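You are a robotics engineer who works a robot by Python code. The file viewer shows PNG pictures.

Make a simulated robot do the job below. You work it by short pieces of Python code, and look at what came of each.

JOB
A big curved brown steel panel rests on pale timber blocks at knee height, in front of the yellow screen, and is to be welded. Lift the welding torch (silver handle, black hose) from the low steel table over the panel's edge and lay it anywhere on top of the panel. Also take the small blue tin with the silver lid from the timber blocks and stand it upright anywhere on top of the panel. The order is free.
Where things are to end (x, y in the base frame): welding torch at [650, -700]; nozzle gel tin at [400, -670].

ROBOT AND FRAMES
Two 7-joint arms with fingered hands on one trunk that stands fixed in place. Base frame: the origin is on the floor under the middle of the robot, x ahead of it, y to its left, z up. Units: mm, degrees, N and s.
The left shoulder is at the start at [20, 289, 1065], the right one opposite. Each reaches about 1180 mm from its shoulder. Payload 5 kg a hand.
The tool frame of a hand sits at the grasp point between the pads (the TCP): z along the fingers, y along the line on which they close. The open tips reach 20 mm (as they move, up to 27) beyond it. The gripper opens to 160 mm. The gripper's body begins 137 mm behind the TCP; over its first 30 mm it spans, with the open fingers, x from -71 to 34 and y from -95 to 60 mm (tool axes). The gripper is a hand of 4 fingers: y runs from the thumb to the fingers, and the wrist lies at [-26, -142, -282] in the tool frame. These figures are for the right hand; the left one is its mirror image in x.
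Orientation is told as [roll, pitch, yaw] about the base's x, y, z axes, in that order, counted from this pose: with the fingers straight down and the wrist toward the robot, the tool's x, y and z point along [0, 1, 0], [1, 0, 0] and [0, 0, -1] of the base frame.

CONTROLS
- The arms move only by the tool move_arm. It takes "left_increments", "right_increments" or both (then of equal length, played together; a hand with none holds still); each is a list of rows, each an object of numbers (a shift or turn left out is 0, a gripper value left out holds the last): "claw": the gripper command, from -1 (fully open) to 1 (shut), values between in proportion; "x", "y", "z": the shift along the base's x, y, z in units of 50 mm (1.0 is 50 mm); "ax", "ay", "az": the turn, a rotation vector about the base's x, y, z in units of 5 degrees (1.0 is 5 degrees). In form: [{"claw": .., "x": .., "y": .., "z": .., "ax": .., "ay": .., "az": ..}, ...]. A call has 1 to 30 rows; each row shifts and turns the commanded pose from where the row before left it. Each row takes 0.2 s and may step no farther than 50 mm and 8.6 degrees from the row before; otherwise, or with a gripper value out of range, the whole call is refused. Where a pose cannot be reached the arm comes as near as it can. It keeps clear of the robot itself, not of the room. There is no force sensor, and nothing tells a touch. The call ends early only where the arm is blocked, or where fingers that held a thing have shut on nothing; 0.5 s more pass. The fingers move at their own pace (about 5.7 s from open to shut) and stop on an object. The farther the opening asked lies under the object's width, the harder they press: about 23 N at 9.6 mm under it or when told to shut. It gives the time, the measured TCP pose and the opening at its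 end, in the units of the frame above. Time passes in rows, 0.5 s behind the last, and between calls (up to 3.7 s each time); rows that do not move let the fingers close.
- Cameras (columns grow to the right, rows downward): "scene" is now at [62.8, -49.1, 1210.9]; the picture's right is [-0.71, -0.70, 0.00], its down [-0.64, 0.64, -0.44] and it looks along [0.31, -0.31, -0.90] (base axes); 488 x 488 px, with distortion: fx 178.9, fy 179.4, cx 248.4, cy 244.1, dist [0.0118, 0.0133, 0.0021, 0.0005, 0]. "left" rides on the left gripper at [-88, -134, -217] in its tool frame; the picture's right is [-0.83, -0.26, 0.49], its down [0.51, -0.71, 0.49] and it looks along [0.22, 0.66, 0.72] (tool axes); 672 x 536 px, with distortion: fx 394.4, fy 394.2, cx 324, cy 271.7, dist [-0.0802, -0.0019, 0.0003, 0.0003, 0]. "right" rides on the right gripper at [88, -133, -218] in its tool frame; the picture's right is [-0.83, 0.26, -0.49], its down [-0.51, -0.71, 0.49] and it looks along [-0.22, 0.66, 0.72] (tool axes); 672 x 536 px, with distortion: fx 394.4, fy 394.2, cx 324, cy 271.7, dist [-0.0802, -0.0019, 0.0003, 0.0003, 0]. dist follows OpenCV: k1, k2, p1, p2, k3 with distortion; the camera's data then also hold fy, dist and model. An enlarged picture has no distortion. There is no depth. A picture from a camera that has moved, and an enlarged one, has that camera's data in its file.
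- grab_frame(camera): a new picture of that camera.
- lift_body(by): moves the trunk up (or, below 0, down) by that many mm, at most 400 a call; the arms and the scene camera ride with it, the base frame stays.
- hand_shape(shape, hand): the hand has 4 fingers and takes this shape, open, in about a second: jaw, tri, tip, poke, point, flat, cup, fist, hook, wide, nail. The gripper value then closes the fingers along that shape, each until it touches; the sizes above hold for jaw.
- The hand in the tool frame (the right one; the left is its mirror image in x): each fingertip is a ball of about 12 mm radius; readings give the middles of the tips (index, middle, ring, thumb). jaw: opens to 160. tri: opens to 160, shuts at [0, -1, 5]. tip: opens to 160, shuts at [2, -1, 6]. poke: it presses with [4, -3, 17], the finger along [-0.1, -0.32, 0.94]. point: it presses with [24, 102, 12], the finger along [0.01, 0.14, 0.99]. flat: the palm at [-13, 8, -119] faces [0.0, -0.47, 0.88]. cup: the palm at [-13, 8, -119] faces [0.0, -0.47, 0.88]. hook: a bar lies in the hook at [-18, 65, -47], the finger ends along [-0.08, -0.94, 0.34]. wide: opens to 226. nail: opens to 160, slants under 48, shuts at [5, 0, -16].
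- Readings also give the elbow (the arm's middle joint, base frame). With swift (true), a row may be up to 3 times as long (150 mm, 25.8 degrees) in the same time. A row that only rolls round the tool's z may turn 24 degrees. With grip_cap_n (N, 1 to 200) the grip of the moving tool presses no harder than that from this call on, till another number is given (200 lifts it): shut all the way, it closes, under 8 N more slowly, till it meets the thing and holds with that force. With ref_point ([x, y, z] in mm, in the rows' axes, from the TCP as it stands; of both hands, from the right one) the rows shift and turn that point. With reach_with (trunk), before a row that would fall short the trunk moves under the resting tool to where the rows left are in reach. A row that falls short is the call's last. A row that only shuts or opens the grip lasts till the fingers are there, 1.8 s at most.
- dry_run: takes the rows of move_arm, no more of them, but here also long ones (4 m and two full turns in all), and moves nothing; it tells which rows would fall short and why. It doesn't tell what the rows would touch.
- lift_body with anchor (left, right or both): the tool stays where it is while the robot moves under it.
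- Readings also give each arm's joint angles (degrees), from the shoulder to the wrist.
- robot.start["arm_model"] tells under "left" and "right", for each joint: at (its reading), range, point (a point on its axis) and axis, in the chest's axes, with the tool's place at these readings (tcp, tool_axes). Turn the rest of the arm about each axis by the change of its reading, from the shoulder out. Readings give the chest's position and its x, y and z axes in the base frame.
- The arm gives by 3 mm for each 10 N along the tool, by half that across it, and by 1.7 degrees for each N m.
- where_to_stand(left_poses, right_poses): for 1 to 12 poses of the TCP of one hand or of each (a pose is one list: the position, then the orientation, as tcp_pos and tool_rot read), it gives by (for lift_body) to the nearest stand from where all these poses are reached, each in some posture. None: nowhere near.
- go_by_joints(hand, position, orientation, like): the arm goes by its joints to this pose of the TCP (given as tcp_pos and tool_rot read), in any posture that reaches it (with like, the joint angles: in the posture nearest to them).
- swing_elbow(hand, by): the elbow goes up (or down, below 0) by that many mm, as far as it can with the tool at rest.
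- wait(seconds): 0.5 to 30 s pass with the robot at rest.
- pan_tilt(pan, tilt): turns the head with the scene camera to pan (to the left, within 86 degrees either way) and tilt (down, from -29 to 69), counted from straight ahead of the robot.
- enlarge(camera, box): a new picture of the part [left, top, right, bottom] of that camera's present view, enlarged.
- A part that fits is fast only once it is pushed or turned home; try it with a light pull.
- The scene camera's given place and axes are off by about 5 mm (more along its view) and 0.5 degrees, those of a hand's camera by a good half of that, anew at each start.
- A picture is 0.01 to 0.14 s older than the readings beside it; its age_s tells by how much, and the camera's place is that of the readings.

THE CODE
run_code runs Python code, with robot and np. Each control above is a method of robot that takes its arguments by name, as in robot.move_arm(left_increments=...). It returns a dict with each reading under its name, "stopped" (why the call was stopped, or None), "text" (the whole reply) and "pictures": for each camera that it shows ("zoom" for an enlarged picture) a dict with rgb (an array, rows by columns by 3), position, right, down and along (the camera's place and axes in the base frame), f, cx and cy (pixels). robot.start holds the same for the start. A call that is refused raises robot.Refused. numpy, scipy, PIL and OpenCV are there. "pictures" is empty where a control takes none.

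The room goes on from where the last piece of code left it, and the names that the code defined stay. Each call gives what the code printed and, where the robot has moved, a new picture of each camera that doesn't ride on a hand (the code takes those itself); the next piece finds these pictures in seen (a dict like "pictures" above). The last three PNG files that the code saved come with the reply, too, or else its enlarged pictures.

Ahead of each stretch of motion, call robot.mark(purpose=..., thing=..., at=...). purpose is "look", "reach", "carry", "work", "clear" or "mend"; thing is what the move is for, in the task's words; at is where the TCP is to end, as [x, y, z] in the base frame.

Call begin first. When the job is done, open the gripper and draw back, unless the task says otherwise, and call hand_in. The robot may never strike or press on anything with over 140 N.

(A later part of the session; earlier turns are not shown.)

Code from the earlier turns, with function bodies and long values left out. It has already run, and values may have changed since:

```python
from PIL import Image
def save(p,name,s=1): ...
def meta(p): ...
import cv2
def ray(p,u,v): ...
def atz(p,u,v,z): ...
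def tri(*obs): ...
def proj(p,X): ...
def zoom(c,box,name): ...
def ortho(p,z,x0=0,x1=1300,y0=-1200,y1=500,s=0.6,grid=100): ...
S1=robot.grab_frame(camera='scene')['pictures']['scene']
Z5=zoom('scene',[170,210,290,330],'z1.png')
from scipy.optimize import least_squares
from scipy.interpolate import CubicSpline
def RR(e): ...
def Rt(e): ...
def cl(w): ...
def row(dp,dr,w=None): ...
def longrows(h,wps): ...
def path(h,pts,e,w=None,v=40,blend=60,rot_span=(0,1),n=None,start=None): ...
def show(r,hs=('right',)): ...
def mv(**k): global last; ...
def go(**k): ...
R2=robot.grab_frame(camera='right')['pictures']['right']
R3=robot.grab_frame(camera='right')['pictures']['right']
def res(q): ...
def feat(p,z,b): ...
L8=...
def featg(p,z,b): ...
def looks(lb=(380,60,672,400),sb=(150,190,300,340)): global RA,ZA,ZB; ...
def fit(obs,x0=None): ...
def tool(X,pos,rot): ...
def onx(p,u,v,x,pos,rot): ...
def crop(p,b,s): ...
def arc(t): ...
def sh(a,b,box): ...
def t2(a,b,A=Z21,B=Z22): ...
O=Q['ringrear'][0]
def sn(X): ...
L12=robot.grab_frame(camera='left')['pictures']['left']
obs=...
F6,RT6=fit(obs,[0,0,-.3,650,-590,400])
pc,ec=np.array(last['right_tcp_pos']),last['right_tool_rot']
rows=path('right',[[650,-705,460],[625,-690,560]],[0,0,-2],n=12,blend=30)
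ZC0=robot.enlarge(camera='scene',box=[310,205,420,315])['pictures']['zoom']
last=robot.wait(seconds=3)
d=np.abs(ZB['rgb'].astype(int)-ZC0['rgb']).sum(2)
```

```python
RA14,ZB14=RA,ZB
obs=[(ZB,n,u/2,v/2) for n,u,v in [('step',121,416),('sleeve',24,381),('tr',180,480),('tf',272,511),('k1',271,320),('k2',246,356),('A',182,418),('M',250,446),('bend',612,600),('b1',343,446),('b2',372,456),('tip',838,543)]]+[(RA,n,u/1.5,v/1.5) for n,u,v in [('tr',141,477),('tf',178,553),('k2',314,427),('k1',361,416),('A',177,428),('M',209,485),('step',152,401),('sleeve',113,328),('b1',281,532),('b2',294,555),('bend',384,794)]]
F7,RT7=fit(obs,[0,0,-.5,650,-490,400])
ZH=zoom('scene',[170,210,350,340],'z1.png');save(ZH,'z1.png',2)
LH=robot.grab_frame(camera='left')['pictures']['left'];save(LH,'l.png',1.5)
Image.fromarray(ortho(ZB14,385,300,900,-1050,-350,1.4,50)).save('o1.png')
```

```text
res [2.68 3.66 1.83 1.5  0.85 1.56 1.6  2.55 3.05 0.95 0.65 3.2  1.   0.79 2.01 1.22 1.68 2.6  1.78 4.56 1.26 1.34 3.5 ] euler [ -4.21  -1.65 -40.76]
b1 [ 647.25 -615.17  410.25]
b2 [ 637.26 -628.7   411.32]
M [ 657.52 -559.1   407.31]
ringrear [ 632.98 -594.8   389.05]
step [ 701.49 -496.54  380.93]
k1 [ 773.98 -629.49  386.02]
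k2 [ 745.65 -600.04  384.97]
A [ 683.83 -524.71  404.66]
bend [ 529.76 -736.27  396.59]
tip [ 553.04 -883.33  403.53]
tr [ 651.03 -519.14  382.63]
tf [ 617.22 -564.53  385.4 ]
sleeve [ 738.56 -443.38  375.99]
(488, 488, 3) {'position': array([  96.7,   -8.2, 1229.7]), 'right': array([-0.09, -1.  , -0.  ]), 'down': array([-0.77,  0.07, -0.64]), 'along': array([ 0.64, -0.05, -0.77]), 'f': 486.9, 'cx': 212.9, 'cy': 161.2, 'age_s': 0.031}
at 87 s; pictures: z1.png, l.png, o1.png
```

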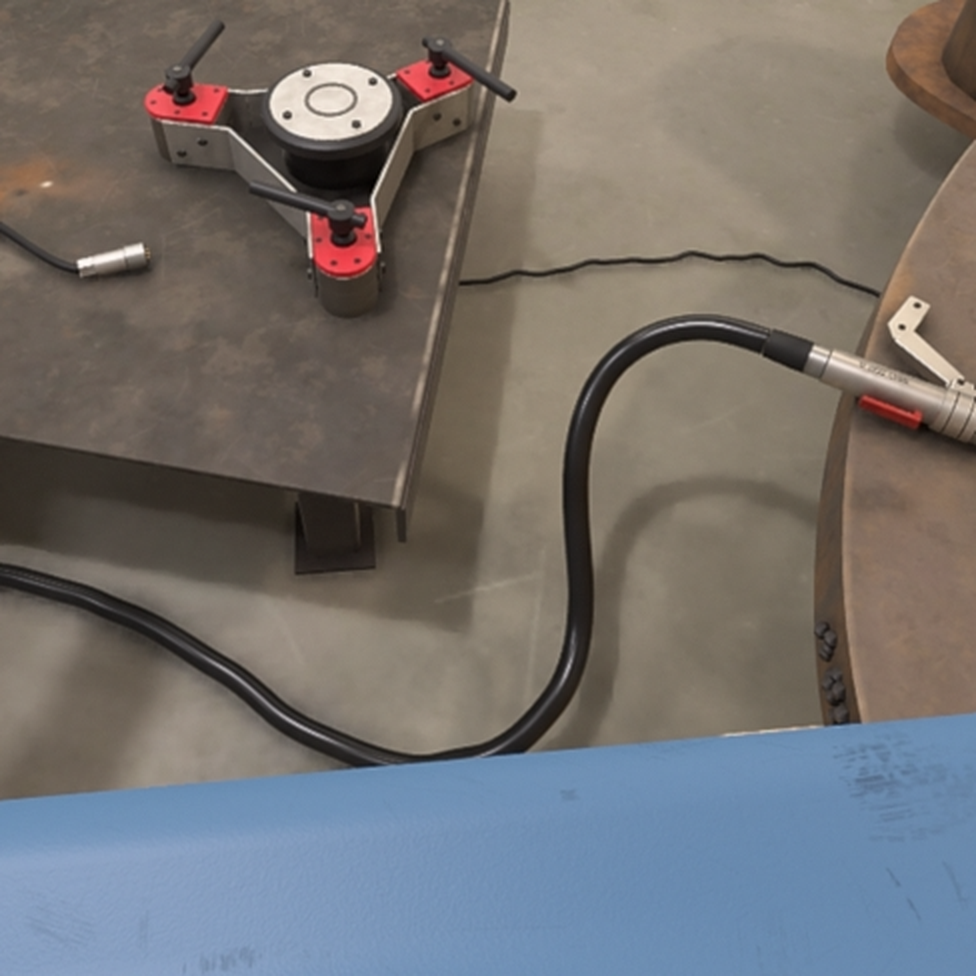

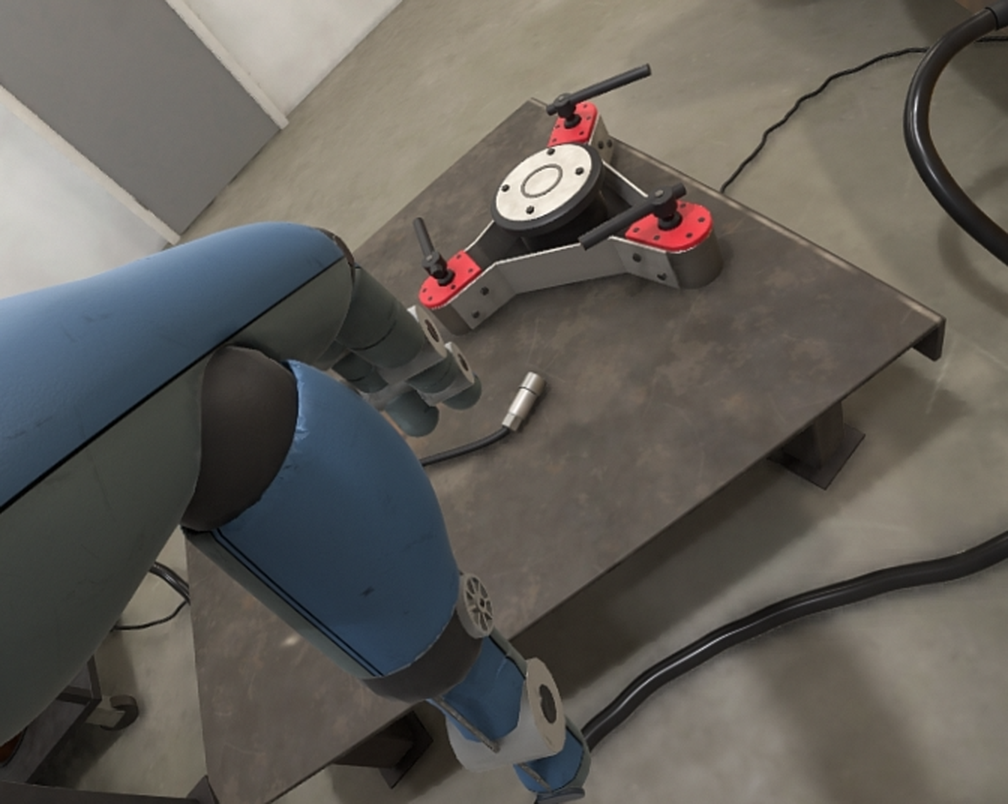

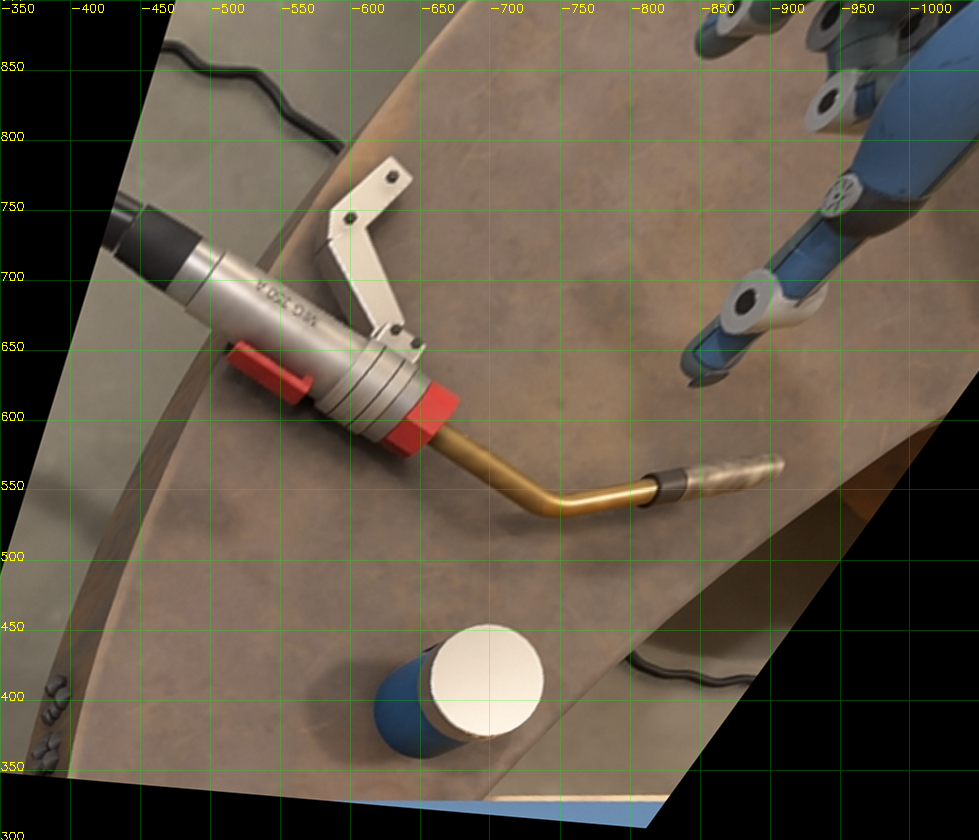

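```python
def creep(ref,box=(310,205,420,315),roi=(60,140,440,320)):
    p=robot.enlarge(camera='scene',box=list(box))['pictures']['zoom']
    a=cv2.cvtColor(ref['rgb'],cv2.COLOR_RGB2GRAY);b=cv2.cvtColor(p['rgb'],cv2.COLOR_RGB2GRAY)
    m=np.zeros_like(a);m[roi[1]:roi[3],roi[0]:roi[2]]=1
    c=cv2.goodFeaturesToTrack(a,14,.05,8,mask=m);n,st,_=cv2.calcOpticalFlowPyrLK(a,b,c,None,winSize=(15,15))
    print('flow px',np.median((n-c)[:,0],0));return p
creep(ZC0,roi=(30,140,240,300))
C5=np.array([(312,372),(270,382),(225,405),(190,445),(173,495),(175,545),(195,592),(235,632),(285,655),(350,668),(420,673),(490,676),(550,690),(605,720),(645,765),(665,820),(665,870),(650,912),(450,932),(400,905),(360,870),(320,828),(270,790),(220,750),(170,718),(120,690),(60,667)])/2
C8=np.array([(719,379),(707,410),(702,445),(712,482),(740,512),(780,528),(820,526),(860,508),(895,480),(925,447),(960,418),(1005,398),(1005,577),(970,590),(920,597),(860,603),(800,617),(740,636)])/1.5
C2=np.array([(58,0),(75,45),(110,88),(150,135),(177,185),(180,235),(160,290),(125,330),(80,352),(45,350),(15,320),(0,280)])/1.5
C3=np.array([(218,10),(228,60),(215,115),(180,160),(130,192),(70,210),(20,203)])/1.5
X0=np.array([(768,180,329),(740,250,325),(670,275,312),(595,240,275),(570,160,220),(575,60,170),(530,-30,140),(450,-40,110),(400,30,70),(440,130,30),(530,215,17),(620,320,15),(690,430,15),(735,560,15)],float)
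def curve(X,n=400):
    t=np.arange(len(X));return CubicSpline(t,X)(np.linspace(0,t[-1],n))
def pdist(U,C):
    A=U[:-1];B=U[1:]-A;D=C[:,None]-A[None];t=np.clip((D*B).sum(2)/(B*B).sum(1),0,1);E_=D-t[...,None]*B;d=np.linalg.norm(E_,axis=2);j=d.argmin(1);i=np.arange(len(C))
    return d[i,j]*np.sign(B[j,0]*E_[i,j,1]-B[j,1]*E_[i,j,0])
def sproj(p,X):
    D=X-p['position'];return np.stack([D@p['right'],D@p['down']],1)/np.maximum(D@p['along'],30)[:,None]
def und(p,C): return np.array([sproj(p,(lambda o,w:(o+1000*w)[None])(*ray(p,u,v)))[0] for u,v in C])
V=[(p,und(p,C)) for p,C in ((Z5,C5),(L8,C8),(R2,C2),(R3,C3))]
def f(q):
    X=q.reshape(-1,3);c=curve(X);L=np.linalg.norm(np.diff(X,axis=0),axis=1)
    return np.r_[np.concatenate([pdist(sproj(p,c),C)*800 for p,C in V]),(X[0]-X0[0]),(X[-1]-X0[-1])*.1,.02*np.diff(X,3,axis=0).ravel(),.1*np.diff(L)]
s=least_squares(f,X0.ravel(),loss='soft_l1',f_scale=3);XH=s.x.reshape(-1,3);print(XH.round(),np.abs(s.fun[:64]).mean())
cH=curve(XH);sH=np.r_[0,np.cumsum(np.linalg.norm(np.diff(cH,axis=0),axis=1))];print(sH[-1])
im=np.array(Image.fromarray(ZH['rgb']).resize((976,976)))
for i,u in enumerate(proj(ZH,cH)*2):
    if i%4==0: cv2.circle(im,(int(u[0]),int(u[1])),1,(0,255,0),-1)
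for L in range(0,1400,100):
    u=proj(ZH,cH[np.searchsorted(sH,min(L,sH[-1]))])[0]*2;cv2.putText(im,str(L),(int(u[0]),int(u[1])-18),0,.45,(255,255,0))
Image.fromarray(im).save('o1.png')
```

```text
flow px [0.02 0.01]
[[767. 177. 330.]
 [733. 247. 341.]
 [688. 286. 293.]
 [610. 258. 262.]
 [572. 157. 237.]
 [560.  49. 215.]
 [502. -45. 195.]
 [428. -51. 125.]
 [410.  31.  38.]
 [461. 142.   0.]
 [555. 223. -44.]
 [643. 324. -77.]
 [718. 440. -64.]
 [734. 559.  12.]] 1.6405116552637988
1511.7449688256283
at 89 s; pictures: o1.png
```

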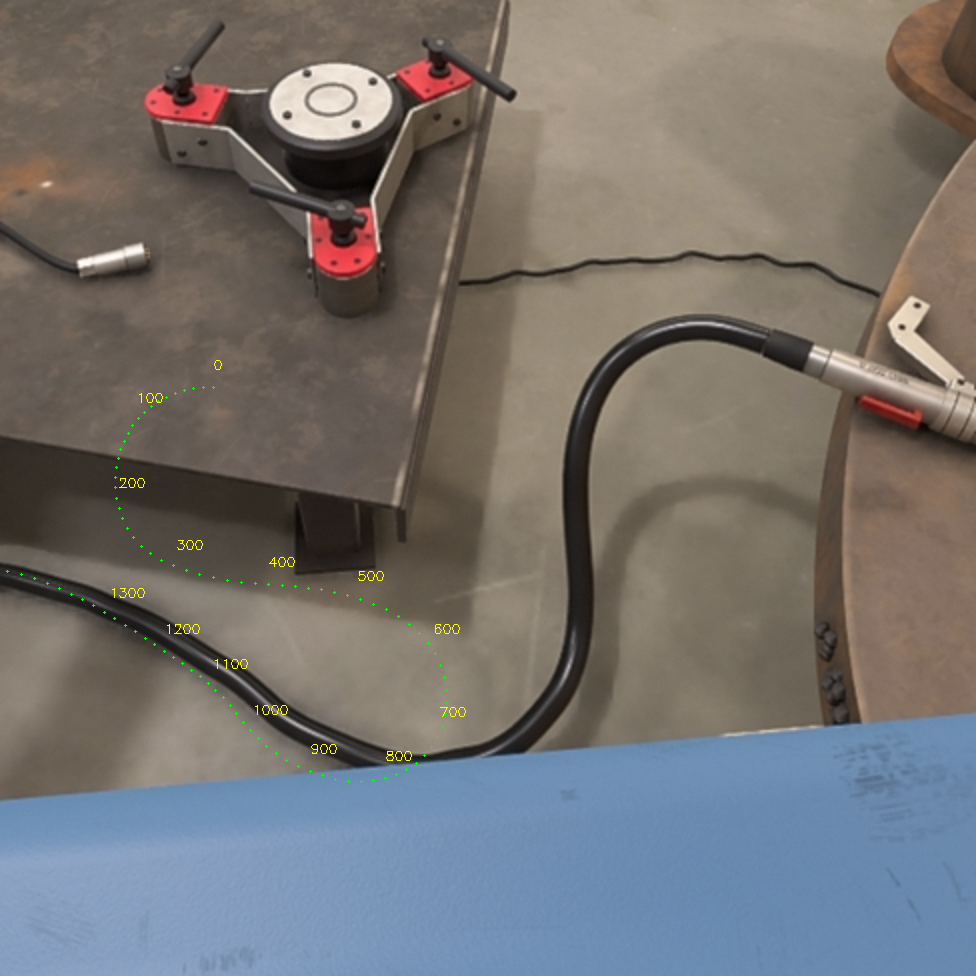

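```python
S2=robot.grab_frame(camera='scene')['pictures']['scene']
def ov(ps,z,b,s):
    return np.stack([cv2.cvtColor(ortho(p,z,*b,s=s,grid=100),cv2.COLOR_RGB2GRAY) for p in ps],2)
Image.fromarray(np.clip(ov([S1,S2,S2],15,(350,1200,-500,1400),.55)*1.6,0,255).astype('u1')).save('o1.png')
Image.fromarray(np.clip(ov([L8,L12,LH],15,(400,900,100,900),1.25)*1.6,0,255).astype('u1')).save('o2.png')
ZI=zoom('scene',[60,240,260,340],'z1.png');save(ZI,'z1.png',2)
```

```text
(488, 488, 3) {'position': array([  96.7,   -8.2, 1229.7]), 'right': array([-0.09, -1.  , -0.  ]), 'down': array([-0.77,  0.07, -0.64]), 'along': array([ 0.64, -0.05, -0.77]), 'f': 447.0, 'cx': 458.9, 'cy': 130.9, 'age_s': 0.027}
at 92 s; pictures: o1.png, o2.png, z1.png
```

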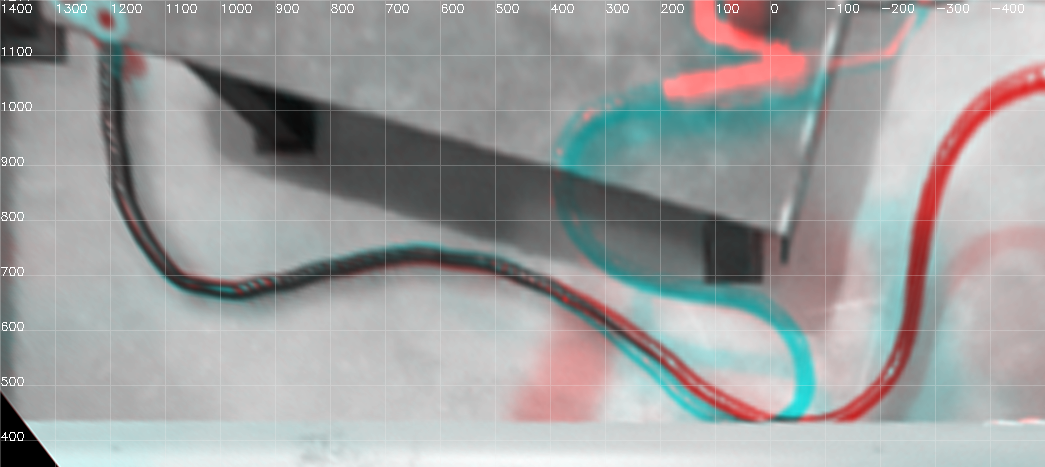

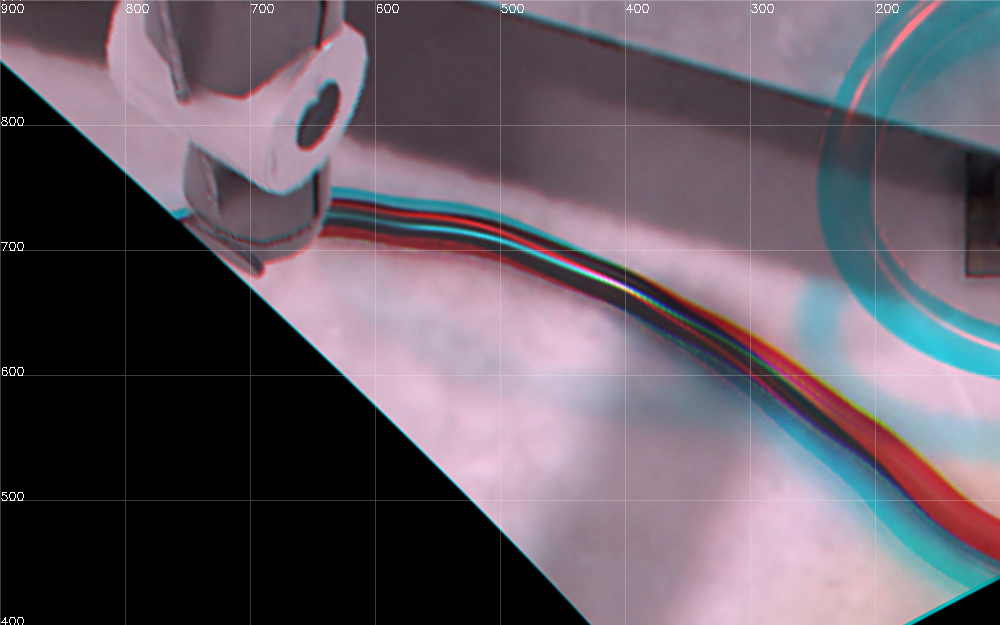

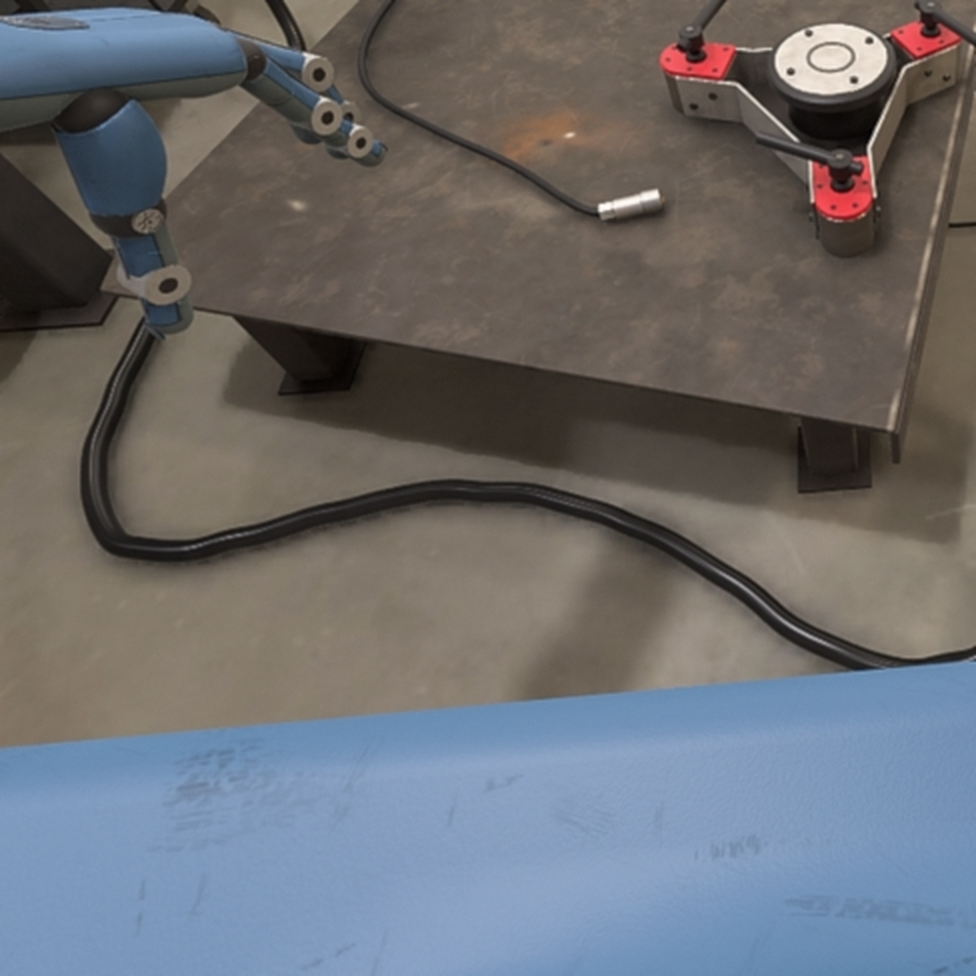

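```python
creep(ZC0,roi=(30,140,240,300))
hp=np.array([atz(ZH,u/2,v/2,15) for u,v in [(180,643),(230,674),(270,707),(300,729),(340,747),(380,759)]]);print(hp)
print('base rim',[atz(R2,u/1.5,v/1.5,z) for u,v in [(0,450),(60,560),(87,680)] for z in (60,150)])
print(robot.where_to_stand(left_poses=[[475,112,20,0,0,-30],[450,-120,35,0,0,-20]],right_poses=[[635,-589,386,0,0,-20],[636,-695,384,0,0,-8]])['text'])
print(robot.dry_run(left_increments=longrows('left',[([480,130,300],[0,0,-30]),([475,112,20],[0,0,-30]),([450,-120,35],[0,0,-20])]),right_increments=longrows('right',[([635,-589,430],[0,0,-20]),([635,-589,386],[0,0,-20]),([636,-695,390],[0,0,-8])]))['text'])
```

```text
flow px [0.02 0.  ]
[[600.79 263.44  15.  ]
 [555.53 198.31  15.  ]
 [510.73 147.93  15.  ]
 [481.56 111.52  15.  ]
 [456.71  64.14  15.  ]
 [439.1   17.44  15.  ]]
base rim [array([305.73, -38.42,  60.  ]), array([283.06, -77.87, 150.  ]), array([ 265.12, -141.92,   60.  ]), array([ 248.99, -164.72,  150.  ]), array([ 206.46, -221.48,   60.  ]), array([ 199.76, -231.48,  150.  ])]
by: None
left hand would fall short: row 3 (row 3: the arm would meet the robot's body; short by 228.0 mm and 10.0 degrees; the last pose is in reach with the trunk moved by -50.0 mm; with reach_with the robot looks for a place from which the rows are in reach)
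left fingertips at the last pose, as now bent (base frame): [[531.0, -160.0, 29.0], [542.0, -132.0, 28.0], [553.0, -105.0, 34.0], [362.0, -87.0, 31.0]]
right fingertips at the last pose, as now bent (base frame): [[725.0, -707.0, 386.0], [628.0, -708.0, 463.0], [618.0, -737.0, 477.0], [543.0, -681.0, 386.0]]
at 95 s; pictures: scene, 180_zoom.png
```

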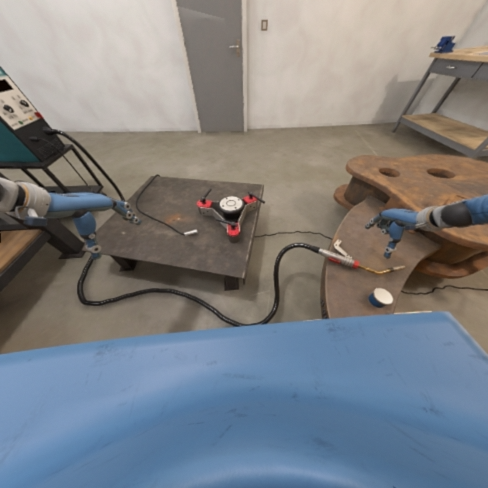

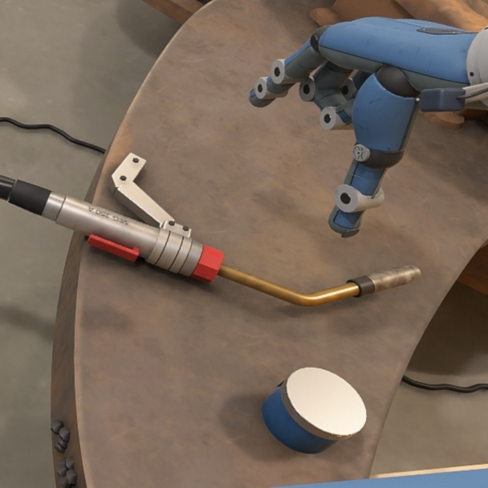

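```python
def dr(W,h='left'):
    t=robot.dry_run(**{h+'_increments':longrows(h,W)})['text'].split('\n')[0];return t[:170]
for dz in (0,55):
  for A,ea,B,eb in [([482,112,21],[-10,0,-32],[470,-100,40],[-20,0,-32]),([482,112,21],[0,0,-32],[480,-100,40],[0,10,-32]),([535,175,21],[0,0,-42],[490,-45,35],[0,0,-35]),([535,175,21],[0,0,-42],[490,-45,35],[-15,0,-35]),([510,148,21],[0,0,-40],[480,-70,35],[-10,0,-35])]:
    A=np.add(A,[0,0,dz]);B=np.add(B,[0,0,dz])
    print(dz,A,ea,B,eb,dr([(A+[0,15,280],ea),(A,ea)]+[(A+(B-A)*t,np.add(ea,t*np.subtract(eb,ea))) for t in (.25,.5,.75,1)]))
```

```text
0 [482 112  21] [-10, 0, -32] [ 470 -100   40] [-20, 0, -32] left hand would fall short: row 4, 5, 6 (row 4: the arm is stretched; short by 34.0 mm and 1.0 degrees; the last pose is in reach with the trunk moved by -50.0 mm; with r
0 [482 112  21] [0, 0, -32] [ 480 -100   40] [0, 10, -32] left hand would fall short: row 5, 6 (row 5: the arm would meet the robot's body; short by 11.0 mm and 1.0 degrees; the last pose is in reach with the trunk moved by -50.
0 [535 175  21] [0, 0, -42] [490 -45  35] [0, 0, -35] left hand would fall short: row 2, 6 (row 2: the arm is stretched; short by 7.0 mm and 0.0 degrees; the last pose is in reach with the trunk moved by -50.0 mm; with reach
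0 [535 175  21] [0, 0, -42] [490 -45  35] [-15, 0, -35] left hand would fall short: row 2, 3, 4, 5, 6 (row 2: the arm is stretched; short by 7.0 mm and 0.0 degrees; the last pose is in reach with the trunk moved by -50.0 mm; w
0 [510 148  21] [0, 0, -40] [480 -70  35] [-10, 0, -35] left hand would fall short: row 5, 6 (row 5: the arm is stretched; short by 25.0 mm and 1.0 degrees; the last pose is in reach with the trunk moved by -50.0 mm; with reac
55 [482 112  76] [-10, 0, -32] [ 470 -100   95] [-20, 0, -32] every row is in reach
55 [482 112  76] [0, 0, -32] [ 480 -100   95] [0, 10, -32] every row is in reach
55 [535 175  76] [0, 0, -42] [490 -45  90] [0, 0, -35] every row is in reach
55 [535 175  76] [0, 0, -42] [490 -45  90] [-15, 0, -35] every row is in reach
55 [510 148  76] [0, 0, -40] [480 -70  90] [-10, 0, -35] every row is in reach
at 98 s; pictures: scene
```

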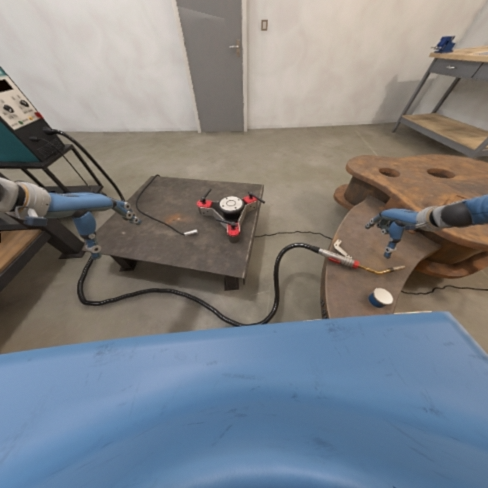

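```python
robot.mark(purpose='mend',thing='welding torch and its black hose',at=[635,-589,386])
last=robot.lift_body(by=-58);show(last,('left','right'))
ll=path('left',[[475,170,330],[480,155,130],[508,148,75]],[0,0,-40],w=62,n=24,blend=110)
rr=path('right',[[635.5,-589,436]],[0,0,-20],w=55,n=16)+[{}]*8
go(left_increments=ll,right_increments=rr)
RA=robot.grab_frame(camera='right')['pictures']['right'];save(RA,'r.png',1.5)
LA=robot.grab_frame(camera='left')['pictures']['left'];save(LA,'l.png',1.5)
ZB=zoom('scene',[305,205,405,305],'z2.png');save(ZB,'z2.png',2)
```

```text
t 99.7 stopped None chest [5.7, -1.4, 1006.0]
left [598.2, 451.1, 662.2] [-0.1, 0.0, -25.1] 159.4 [[-10.6, 91.2, 4.9], [18.6, 92.8, 5.4], [48.8, 92.8, -0.2], [0.0, -93.4, 2.9]] [149.1, 43.7, -7.1, 115.1, 22.7, -3.0, -85.5] [215.2, 600.0, 1266.2]
right [627.3, -688.0, 503.4] [0.0, -0.1, -2.2] 152.2 [[-0.5, 91.0, 3.8], [-15.0, -5.8, -74.4], [-45.8, -9.9, -87.1], [0.1, -92.5, 3.1]] [126.5, 61.0, 0.7, 89.8, 19.1, 1.5, -78.5] [212.8, -681.2, 1108.2]
t 106.4 stopped None chest [6.3, -2.0, 1007.3]
left [507.8, 149.9, 74.5] [-0.1, 0.1, -40.0] 61.1 [[-9.7, 42.6, 6.1], [18.6, 42.8, 6.3], [47.9, 44.0, 0.0], [-1.0, -44.8, 4.9]] [48.8, 24.9, 55.4, 66.5, -31.4, 18.8, -64.0] [321.1, 453.0, 717.2]
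right [634.5, -590.6, 435.7] [-0.3, 0.0, -19.9] 56.0 [[0.7, 39.4, 6.2], [-14.7, -5.6, -73.3], [-45.8, -9.9, -87.1], [0.0, -41.8, 3.1]] [109.8, 57.2, 18.3, 98.9, 22.5, 29.9, -64.3] [268.2, -659.4, 1061.7]
["left joints allow a turn about the tool's z of: [70.0, -140.0]", "right joints allow a turn about the tool's z of: [160.0, -130.0]"]
(488, 488, 3) {'position': array([  96.6,   -9.5, 1169.7]), 'right': array([-0.09, -1.  , -0.  ]), 'down': array([-0.77,  0.07, -0.64]), 'along': array([ 0.64, -0.05, -0.77]), 'f': 878.7, 'cx': -272.4, 'cy': 191.6, 'age_s': 0.044}
at 106 s; pictures: scene, r.png, l.png, z2.png
```

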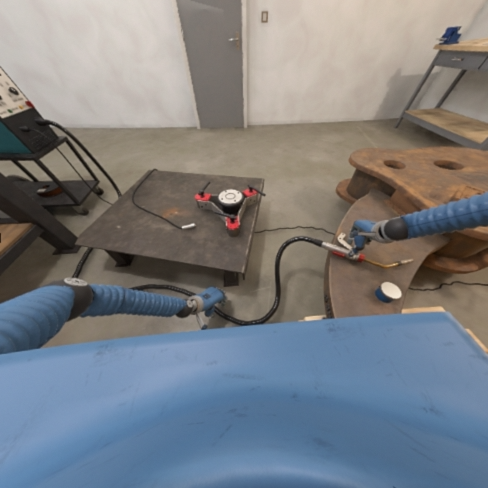

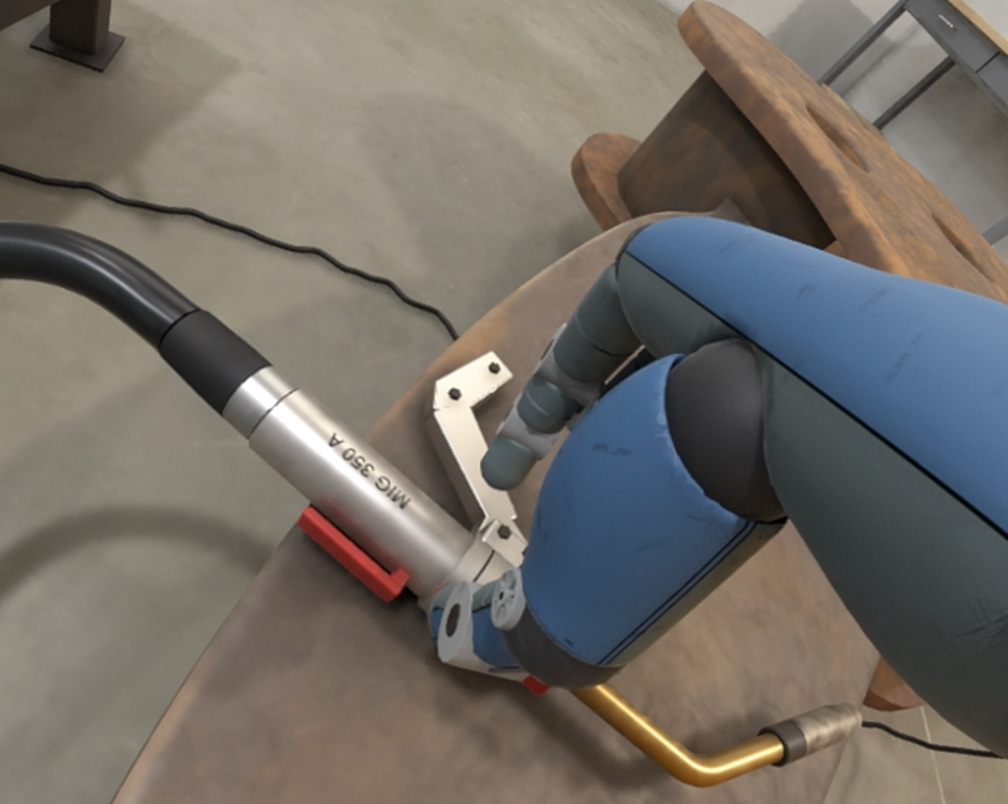

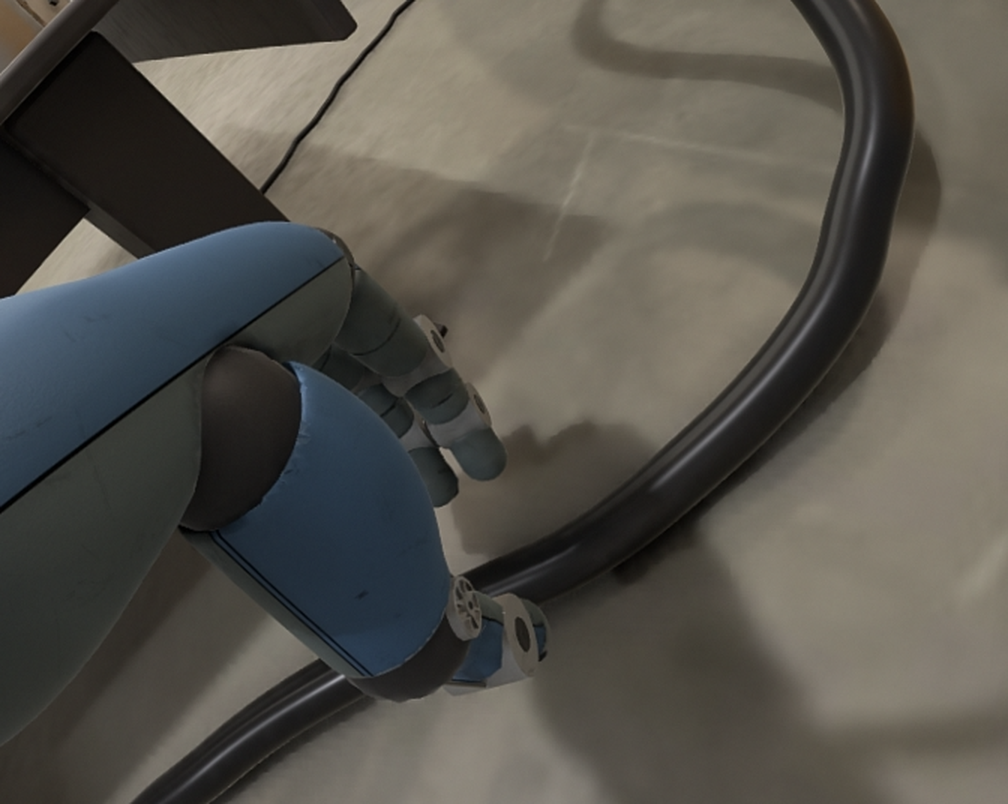

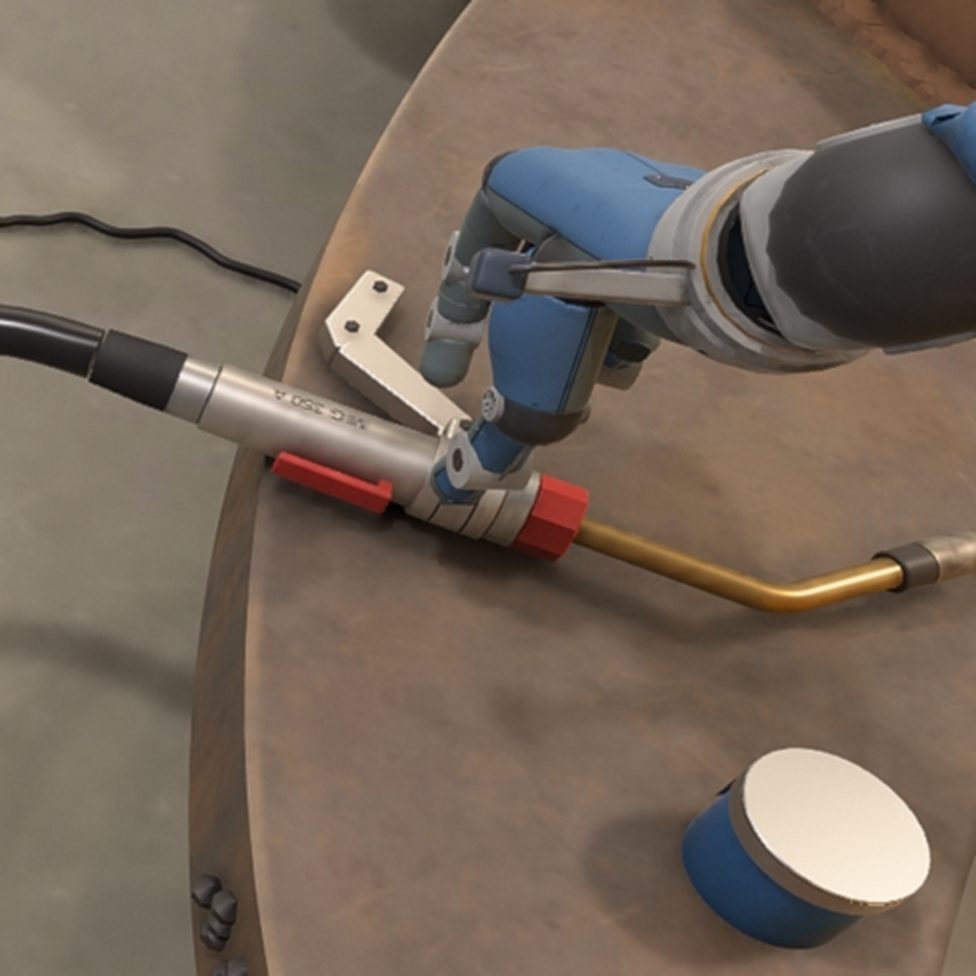

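```python
RA15,ZB15,LA15=RA,ZB,LA
obs=[(ZB,n,u/2,v/2) for n,u,v in [('step',210,396),('sleeve',96,354),('tr',278,463),('tf',385,499),('k1',379,286),('k2',351,326),('A',281,394),('M',360,424),('bend',782,599)]]+[(RA,n,u/1.5,v/1.5) for n,u,v in [('tr',306,516),('tf',391,594),('k2',454,394),('k1',494,368),('A',335,440),('M',402,500),('step',272,414),('sleeve',180,329),('b1',503,531),('bend',702,774),('tip',858,715)]]
F8,RT8=fit(obs,[0,0,-.5,650,-490,400])
pc,ec=np.array(last['right_tcp_pos']),last['right_tool_rot']
for i in (0,3):
    X=pc+Rt(ec)@np.array(last['right_fingertips'][i])-[0,0,50];print(i,X,sn(RT8.inv().apply(X-F8(O))+O))
pl,el=np.array(last['left_tcp_pos']),last['left_tool_rot']
for u,v in [(240,738),(335,686),(480,588),(540,571),(600,538),(660,492),(720,440),(790,365),(850,260)]:
    X=atz(LA,u/1.5,v/1.5,15);print(X,tool(X,pl,el))
```

```text
res [2.22 4.94 0.82 1.74 0.35 0.85 1.12 1.72 2.12 1.11 1.3  2.36 1.87 1.82 1.84 1.03 4.33 1.78 1.59 3.82] euler [ -4.44  -1.56 -40.47]
b1 [ 648.02 -616.53  408.95]
b2 [ 638.11 -630.11  410.09]
M [ 658.01 -560.41  405.85]
ringrear [ 633.58 -596.28  387.76]
step [ 701.56 -497.7   379.17]
k1 [ 774.73 -630.28  384.27]
k2 [ 746.26 -600.96  383.27]
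A [ 684.14 -525.9   403.03]
bend [ 531.09 -738.24  395.98]
tip [ 555.12 -885.17  403.14]
tr [ 651.23 -520.54  381.11]
tf [ 617.65 -566.09  384.1 ]
sleeve [ 738.36 -444.36  373.98]
0 [ 671.77 -603.38  379.5 ] [ 94.4  35.3 315.4]
3 [ 595.19 -576.39  382.6 ] [ 73.  -43.  318.2]
[640.86 324.19  15.  ] [219.1 -10.   59.1]
[594.04 261.97  15.  ] [141.4  -5.9  59.3]
[537.27 172.78  15.  ] [36.6  8.  59.4]
[508.97 150.2   15.  ] [ 1.1  0.8 59.5]
[486.46 121.91  15.  ] [-35.1   1.7  59.6]
[467.57  88.56  15.  ] [-72.7   8.7  59.6]
[449.97  52.72  15.  ] [-111.5   18.3   59.7]
[431.61   2.76  15.  ] [-161.6   36.3   59.7]
[421.65 -68.44  15.  ] [-222.5   74.5   59.8]
at 106 s; pictures: none, as the robot has not moved
```

```python
robot.mark(purpose='mend',thing='welding torch and its black hose',at=[635,-590,385])
GR=[635,-590.7,384.5];GL=[510,148,21]
ok=go(left_increments=path('left',[GL],[0,0,-42],w=54,n=6),right_increments=path('right',[GR],[0,0,-20],w=55,n=6))
if ok and last['stopped'] is None and np.linalg.norm(np.array(last['right_tcp_pos'])-GR)<5 and np.linalg.norm(np.array(last['left_tcp_pos'])-GL)<6:
    mv(right_increments=[{'claw':cl(5)},{}],left_increments=[{'claw':cl(5)},{}])
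def looks2(sb=(305,205,405,305)):
    global RA,LA,ZB
    RA=robot.grab_frame(camera='right')['pictures']['right'];save(RA,'r.png',1.5)
    LA=robot.grab_frame(camera='left')['pictures']['left'];save(LA,'l.png',1.5)
    ZB=robot.enlarge(camera='scene',box=list(sb))['pictures']['zoom'];save(ZB,'z2.png',2)
looks2()
S3=robot.grab_frame(camera='scene')['pictures']['scene']
```

```text
t 108.1 stopped None chest [7.3, -1.8, 1007.5]
left [510.0, 149.3, 22.1] [-0.1, 0.2, -41.7] 55.0 [[-9.7, 39.0, 5.6], [18.5, 39.3, 5.3], [48.1, 40.2, 0.5], [0.0, -40.4, 4.1]] [37.6, 21.0, 70.2, 50.4, -50.9, 8.6, -57.6] [273.8, 419.6, 664.2]
right [634.7, -588.7, 386.9] [0.1, -0.1, -19.9] 56.0 [[0.7, 39.4, 6.2], [-14.7, -5.6, -73.3], [-45.8, -9.9, -87.1], [0.0, -41.8, 3.1]] [99.3, 56.9, 25.1, 93.9, 16.8, 29.4, -59.9] [278.6, -656.1, 1017.0]
["left joints allow a turn about the tool's z of: [0.0, -110.0]", "right joints allow a turn about the tool's z of: [150.0, -120.0]"]
t 110.0 stopped None chest [7.0, -1.9, 1007.5]
left [509.2, 146.8, 23.3] [0.1, -0.2, -42.7] 24.5 [[-11.1, 22.9, 7.2], [18.9, 24.7, 7.4], [47.7, 22.9, 2.0], [-1.2, -30.4, 5.1]] [37.4, 21.2, 71.2, 50.5, -52.4, 7.9, -57.7] [271.9, 417.6, 656.3]
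right [635.1, -589.3, 385.0] [0.2, -0.1, -20.2] 41.4 [[1.6, 30.6, 5.7], [-14.0, -4.4, -91.0], [-44.2, -7.8, -101.9], [0.1, -33.5, 3.9]] [99.1, 56.9, 25.2, 93.9, 16.7, 29.5, -59.7] [280.2, -653.3, 1018.7]
at 110 s; pictures: scene, r.png, l.png, z2.png
```

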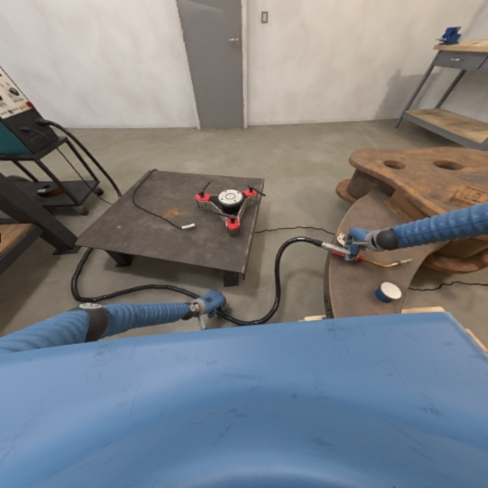

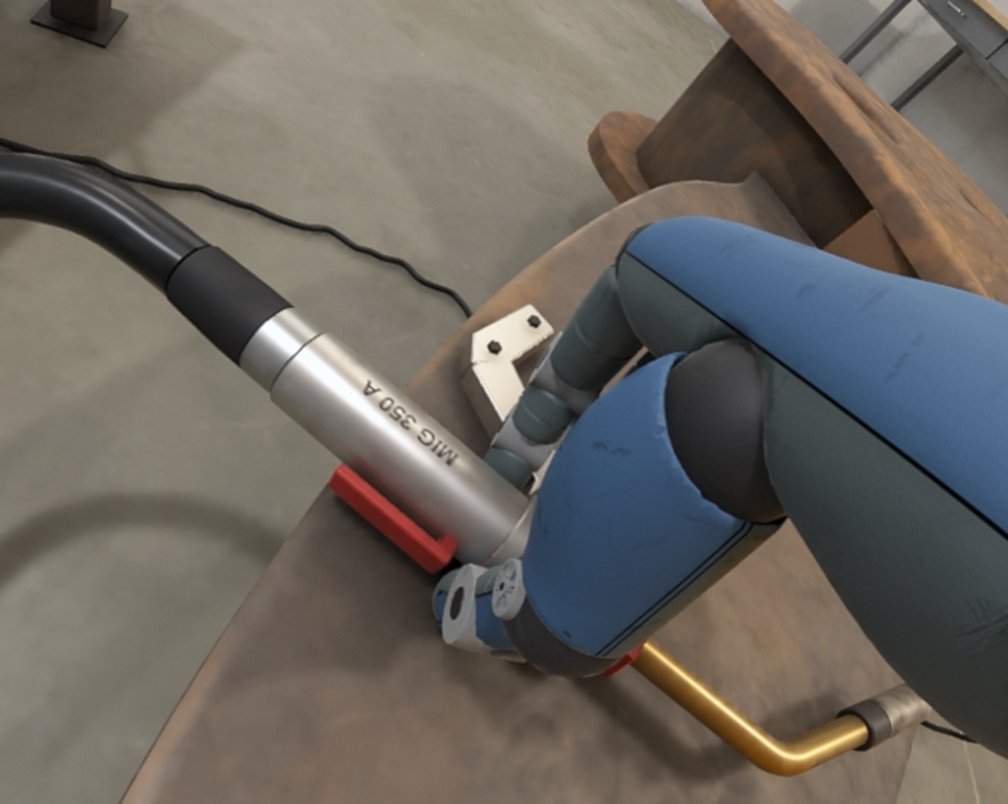

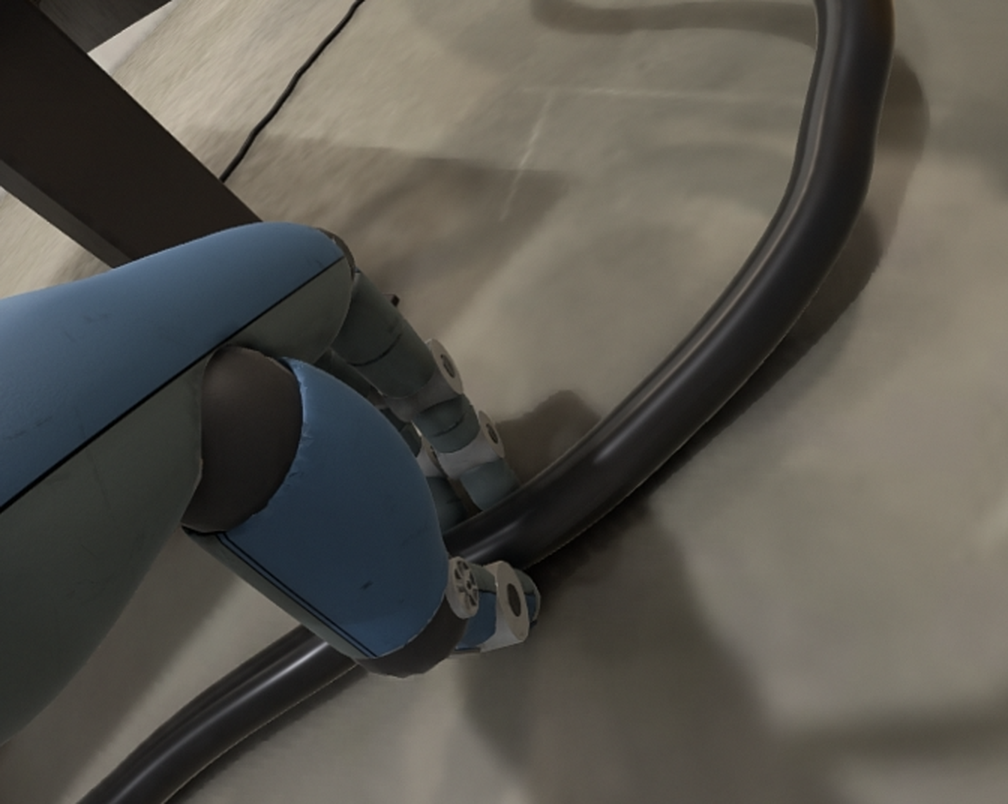

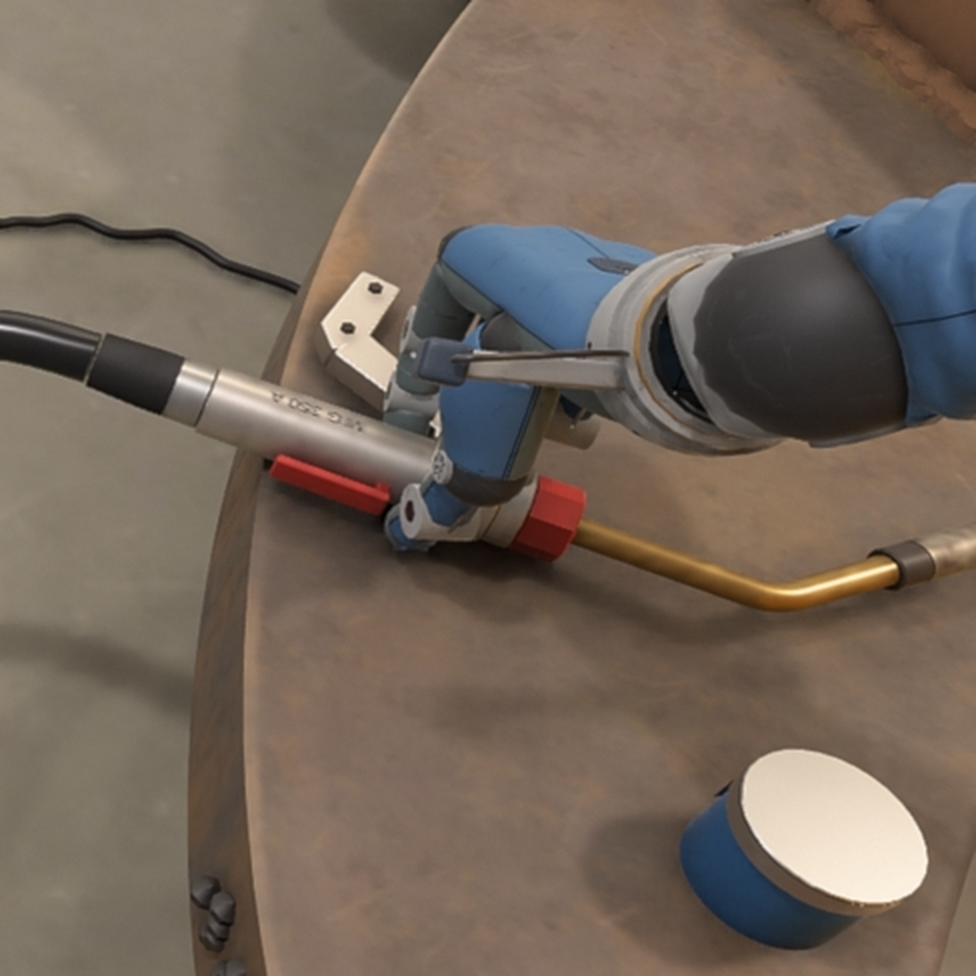

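```python
robot.mark(purpose='mend',thing='welding torch and its black hose',at=[640,-697,384])
ll=path('left',[[503,125,36],[482,-85,36]],[-4,0,-28],w=0,n=16,blend=12)
rr=[{'claw':1.0},{},{}]+path('right',[[635,-595,408],[640,-697,406]],[3,0,-13],w=0,n=13,blend=15)
rr[0]={}
go(left_increments=ll,right_increments=rr)
looks2(sb=(200,190,400,340))
```

```text
t 114.0 stopped None chest [8.0, -5.2, 1007.9]
left [483.1, -77.6, 29.8] [-3.1, 0.4, -28.3] 21.4 [[-10.8, 20.7, 7.3], [20.2, 25.3, 7.0], [48.3, 25.7, 0.6], [-0.9, -33.1, 5.0]] [40.4, -1.4, 53.8, 44.8, -10.0, 26.5, -65.8] [292.0, 245.1, 655.5]
right [640.1, -697.2, 405.2] [3.0, 0.2, -13.7] 39.8 [[1.3, 32.1, 6.1], [-15.0, -2.7, -91.8], [-45.4, -7.0, -103.5], [1.6, -32.7, 3.7]] [102.6, 63.1, 21.2, 81.5, 12.3, 8.0, -64.7] [237.3, -679.5, 1023.5]
["left joints allow a turn about the tool's z of: [40.0, -40.0]", "right joints allow a turn about the tool's z of: [140.0, -70.0]"]
at 114 s; pictures: scene, r.png, l.png, z2.png
```

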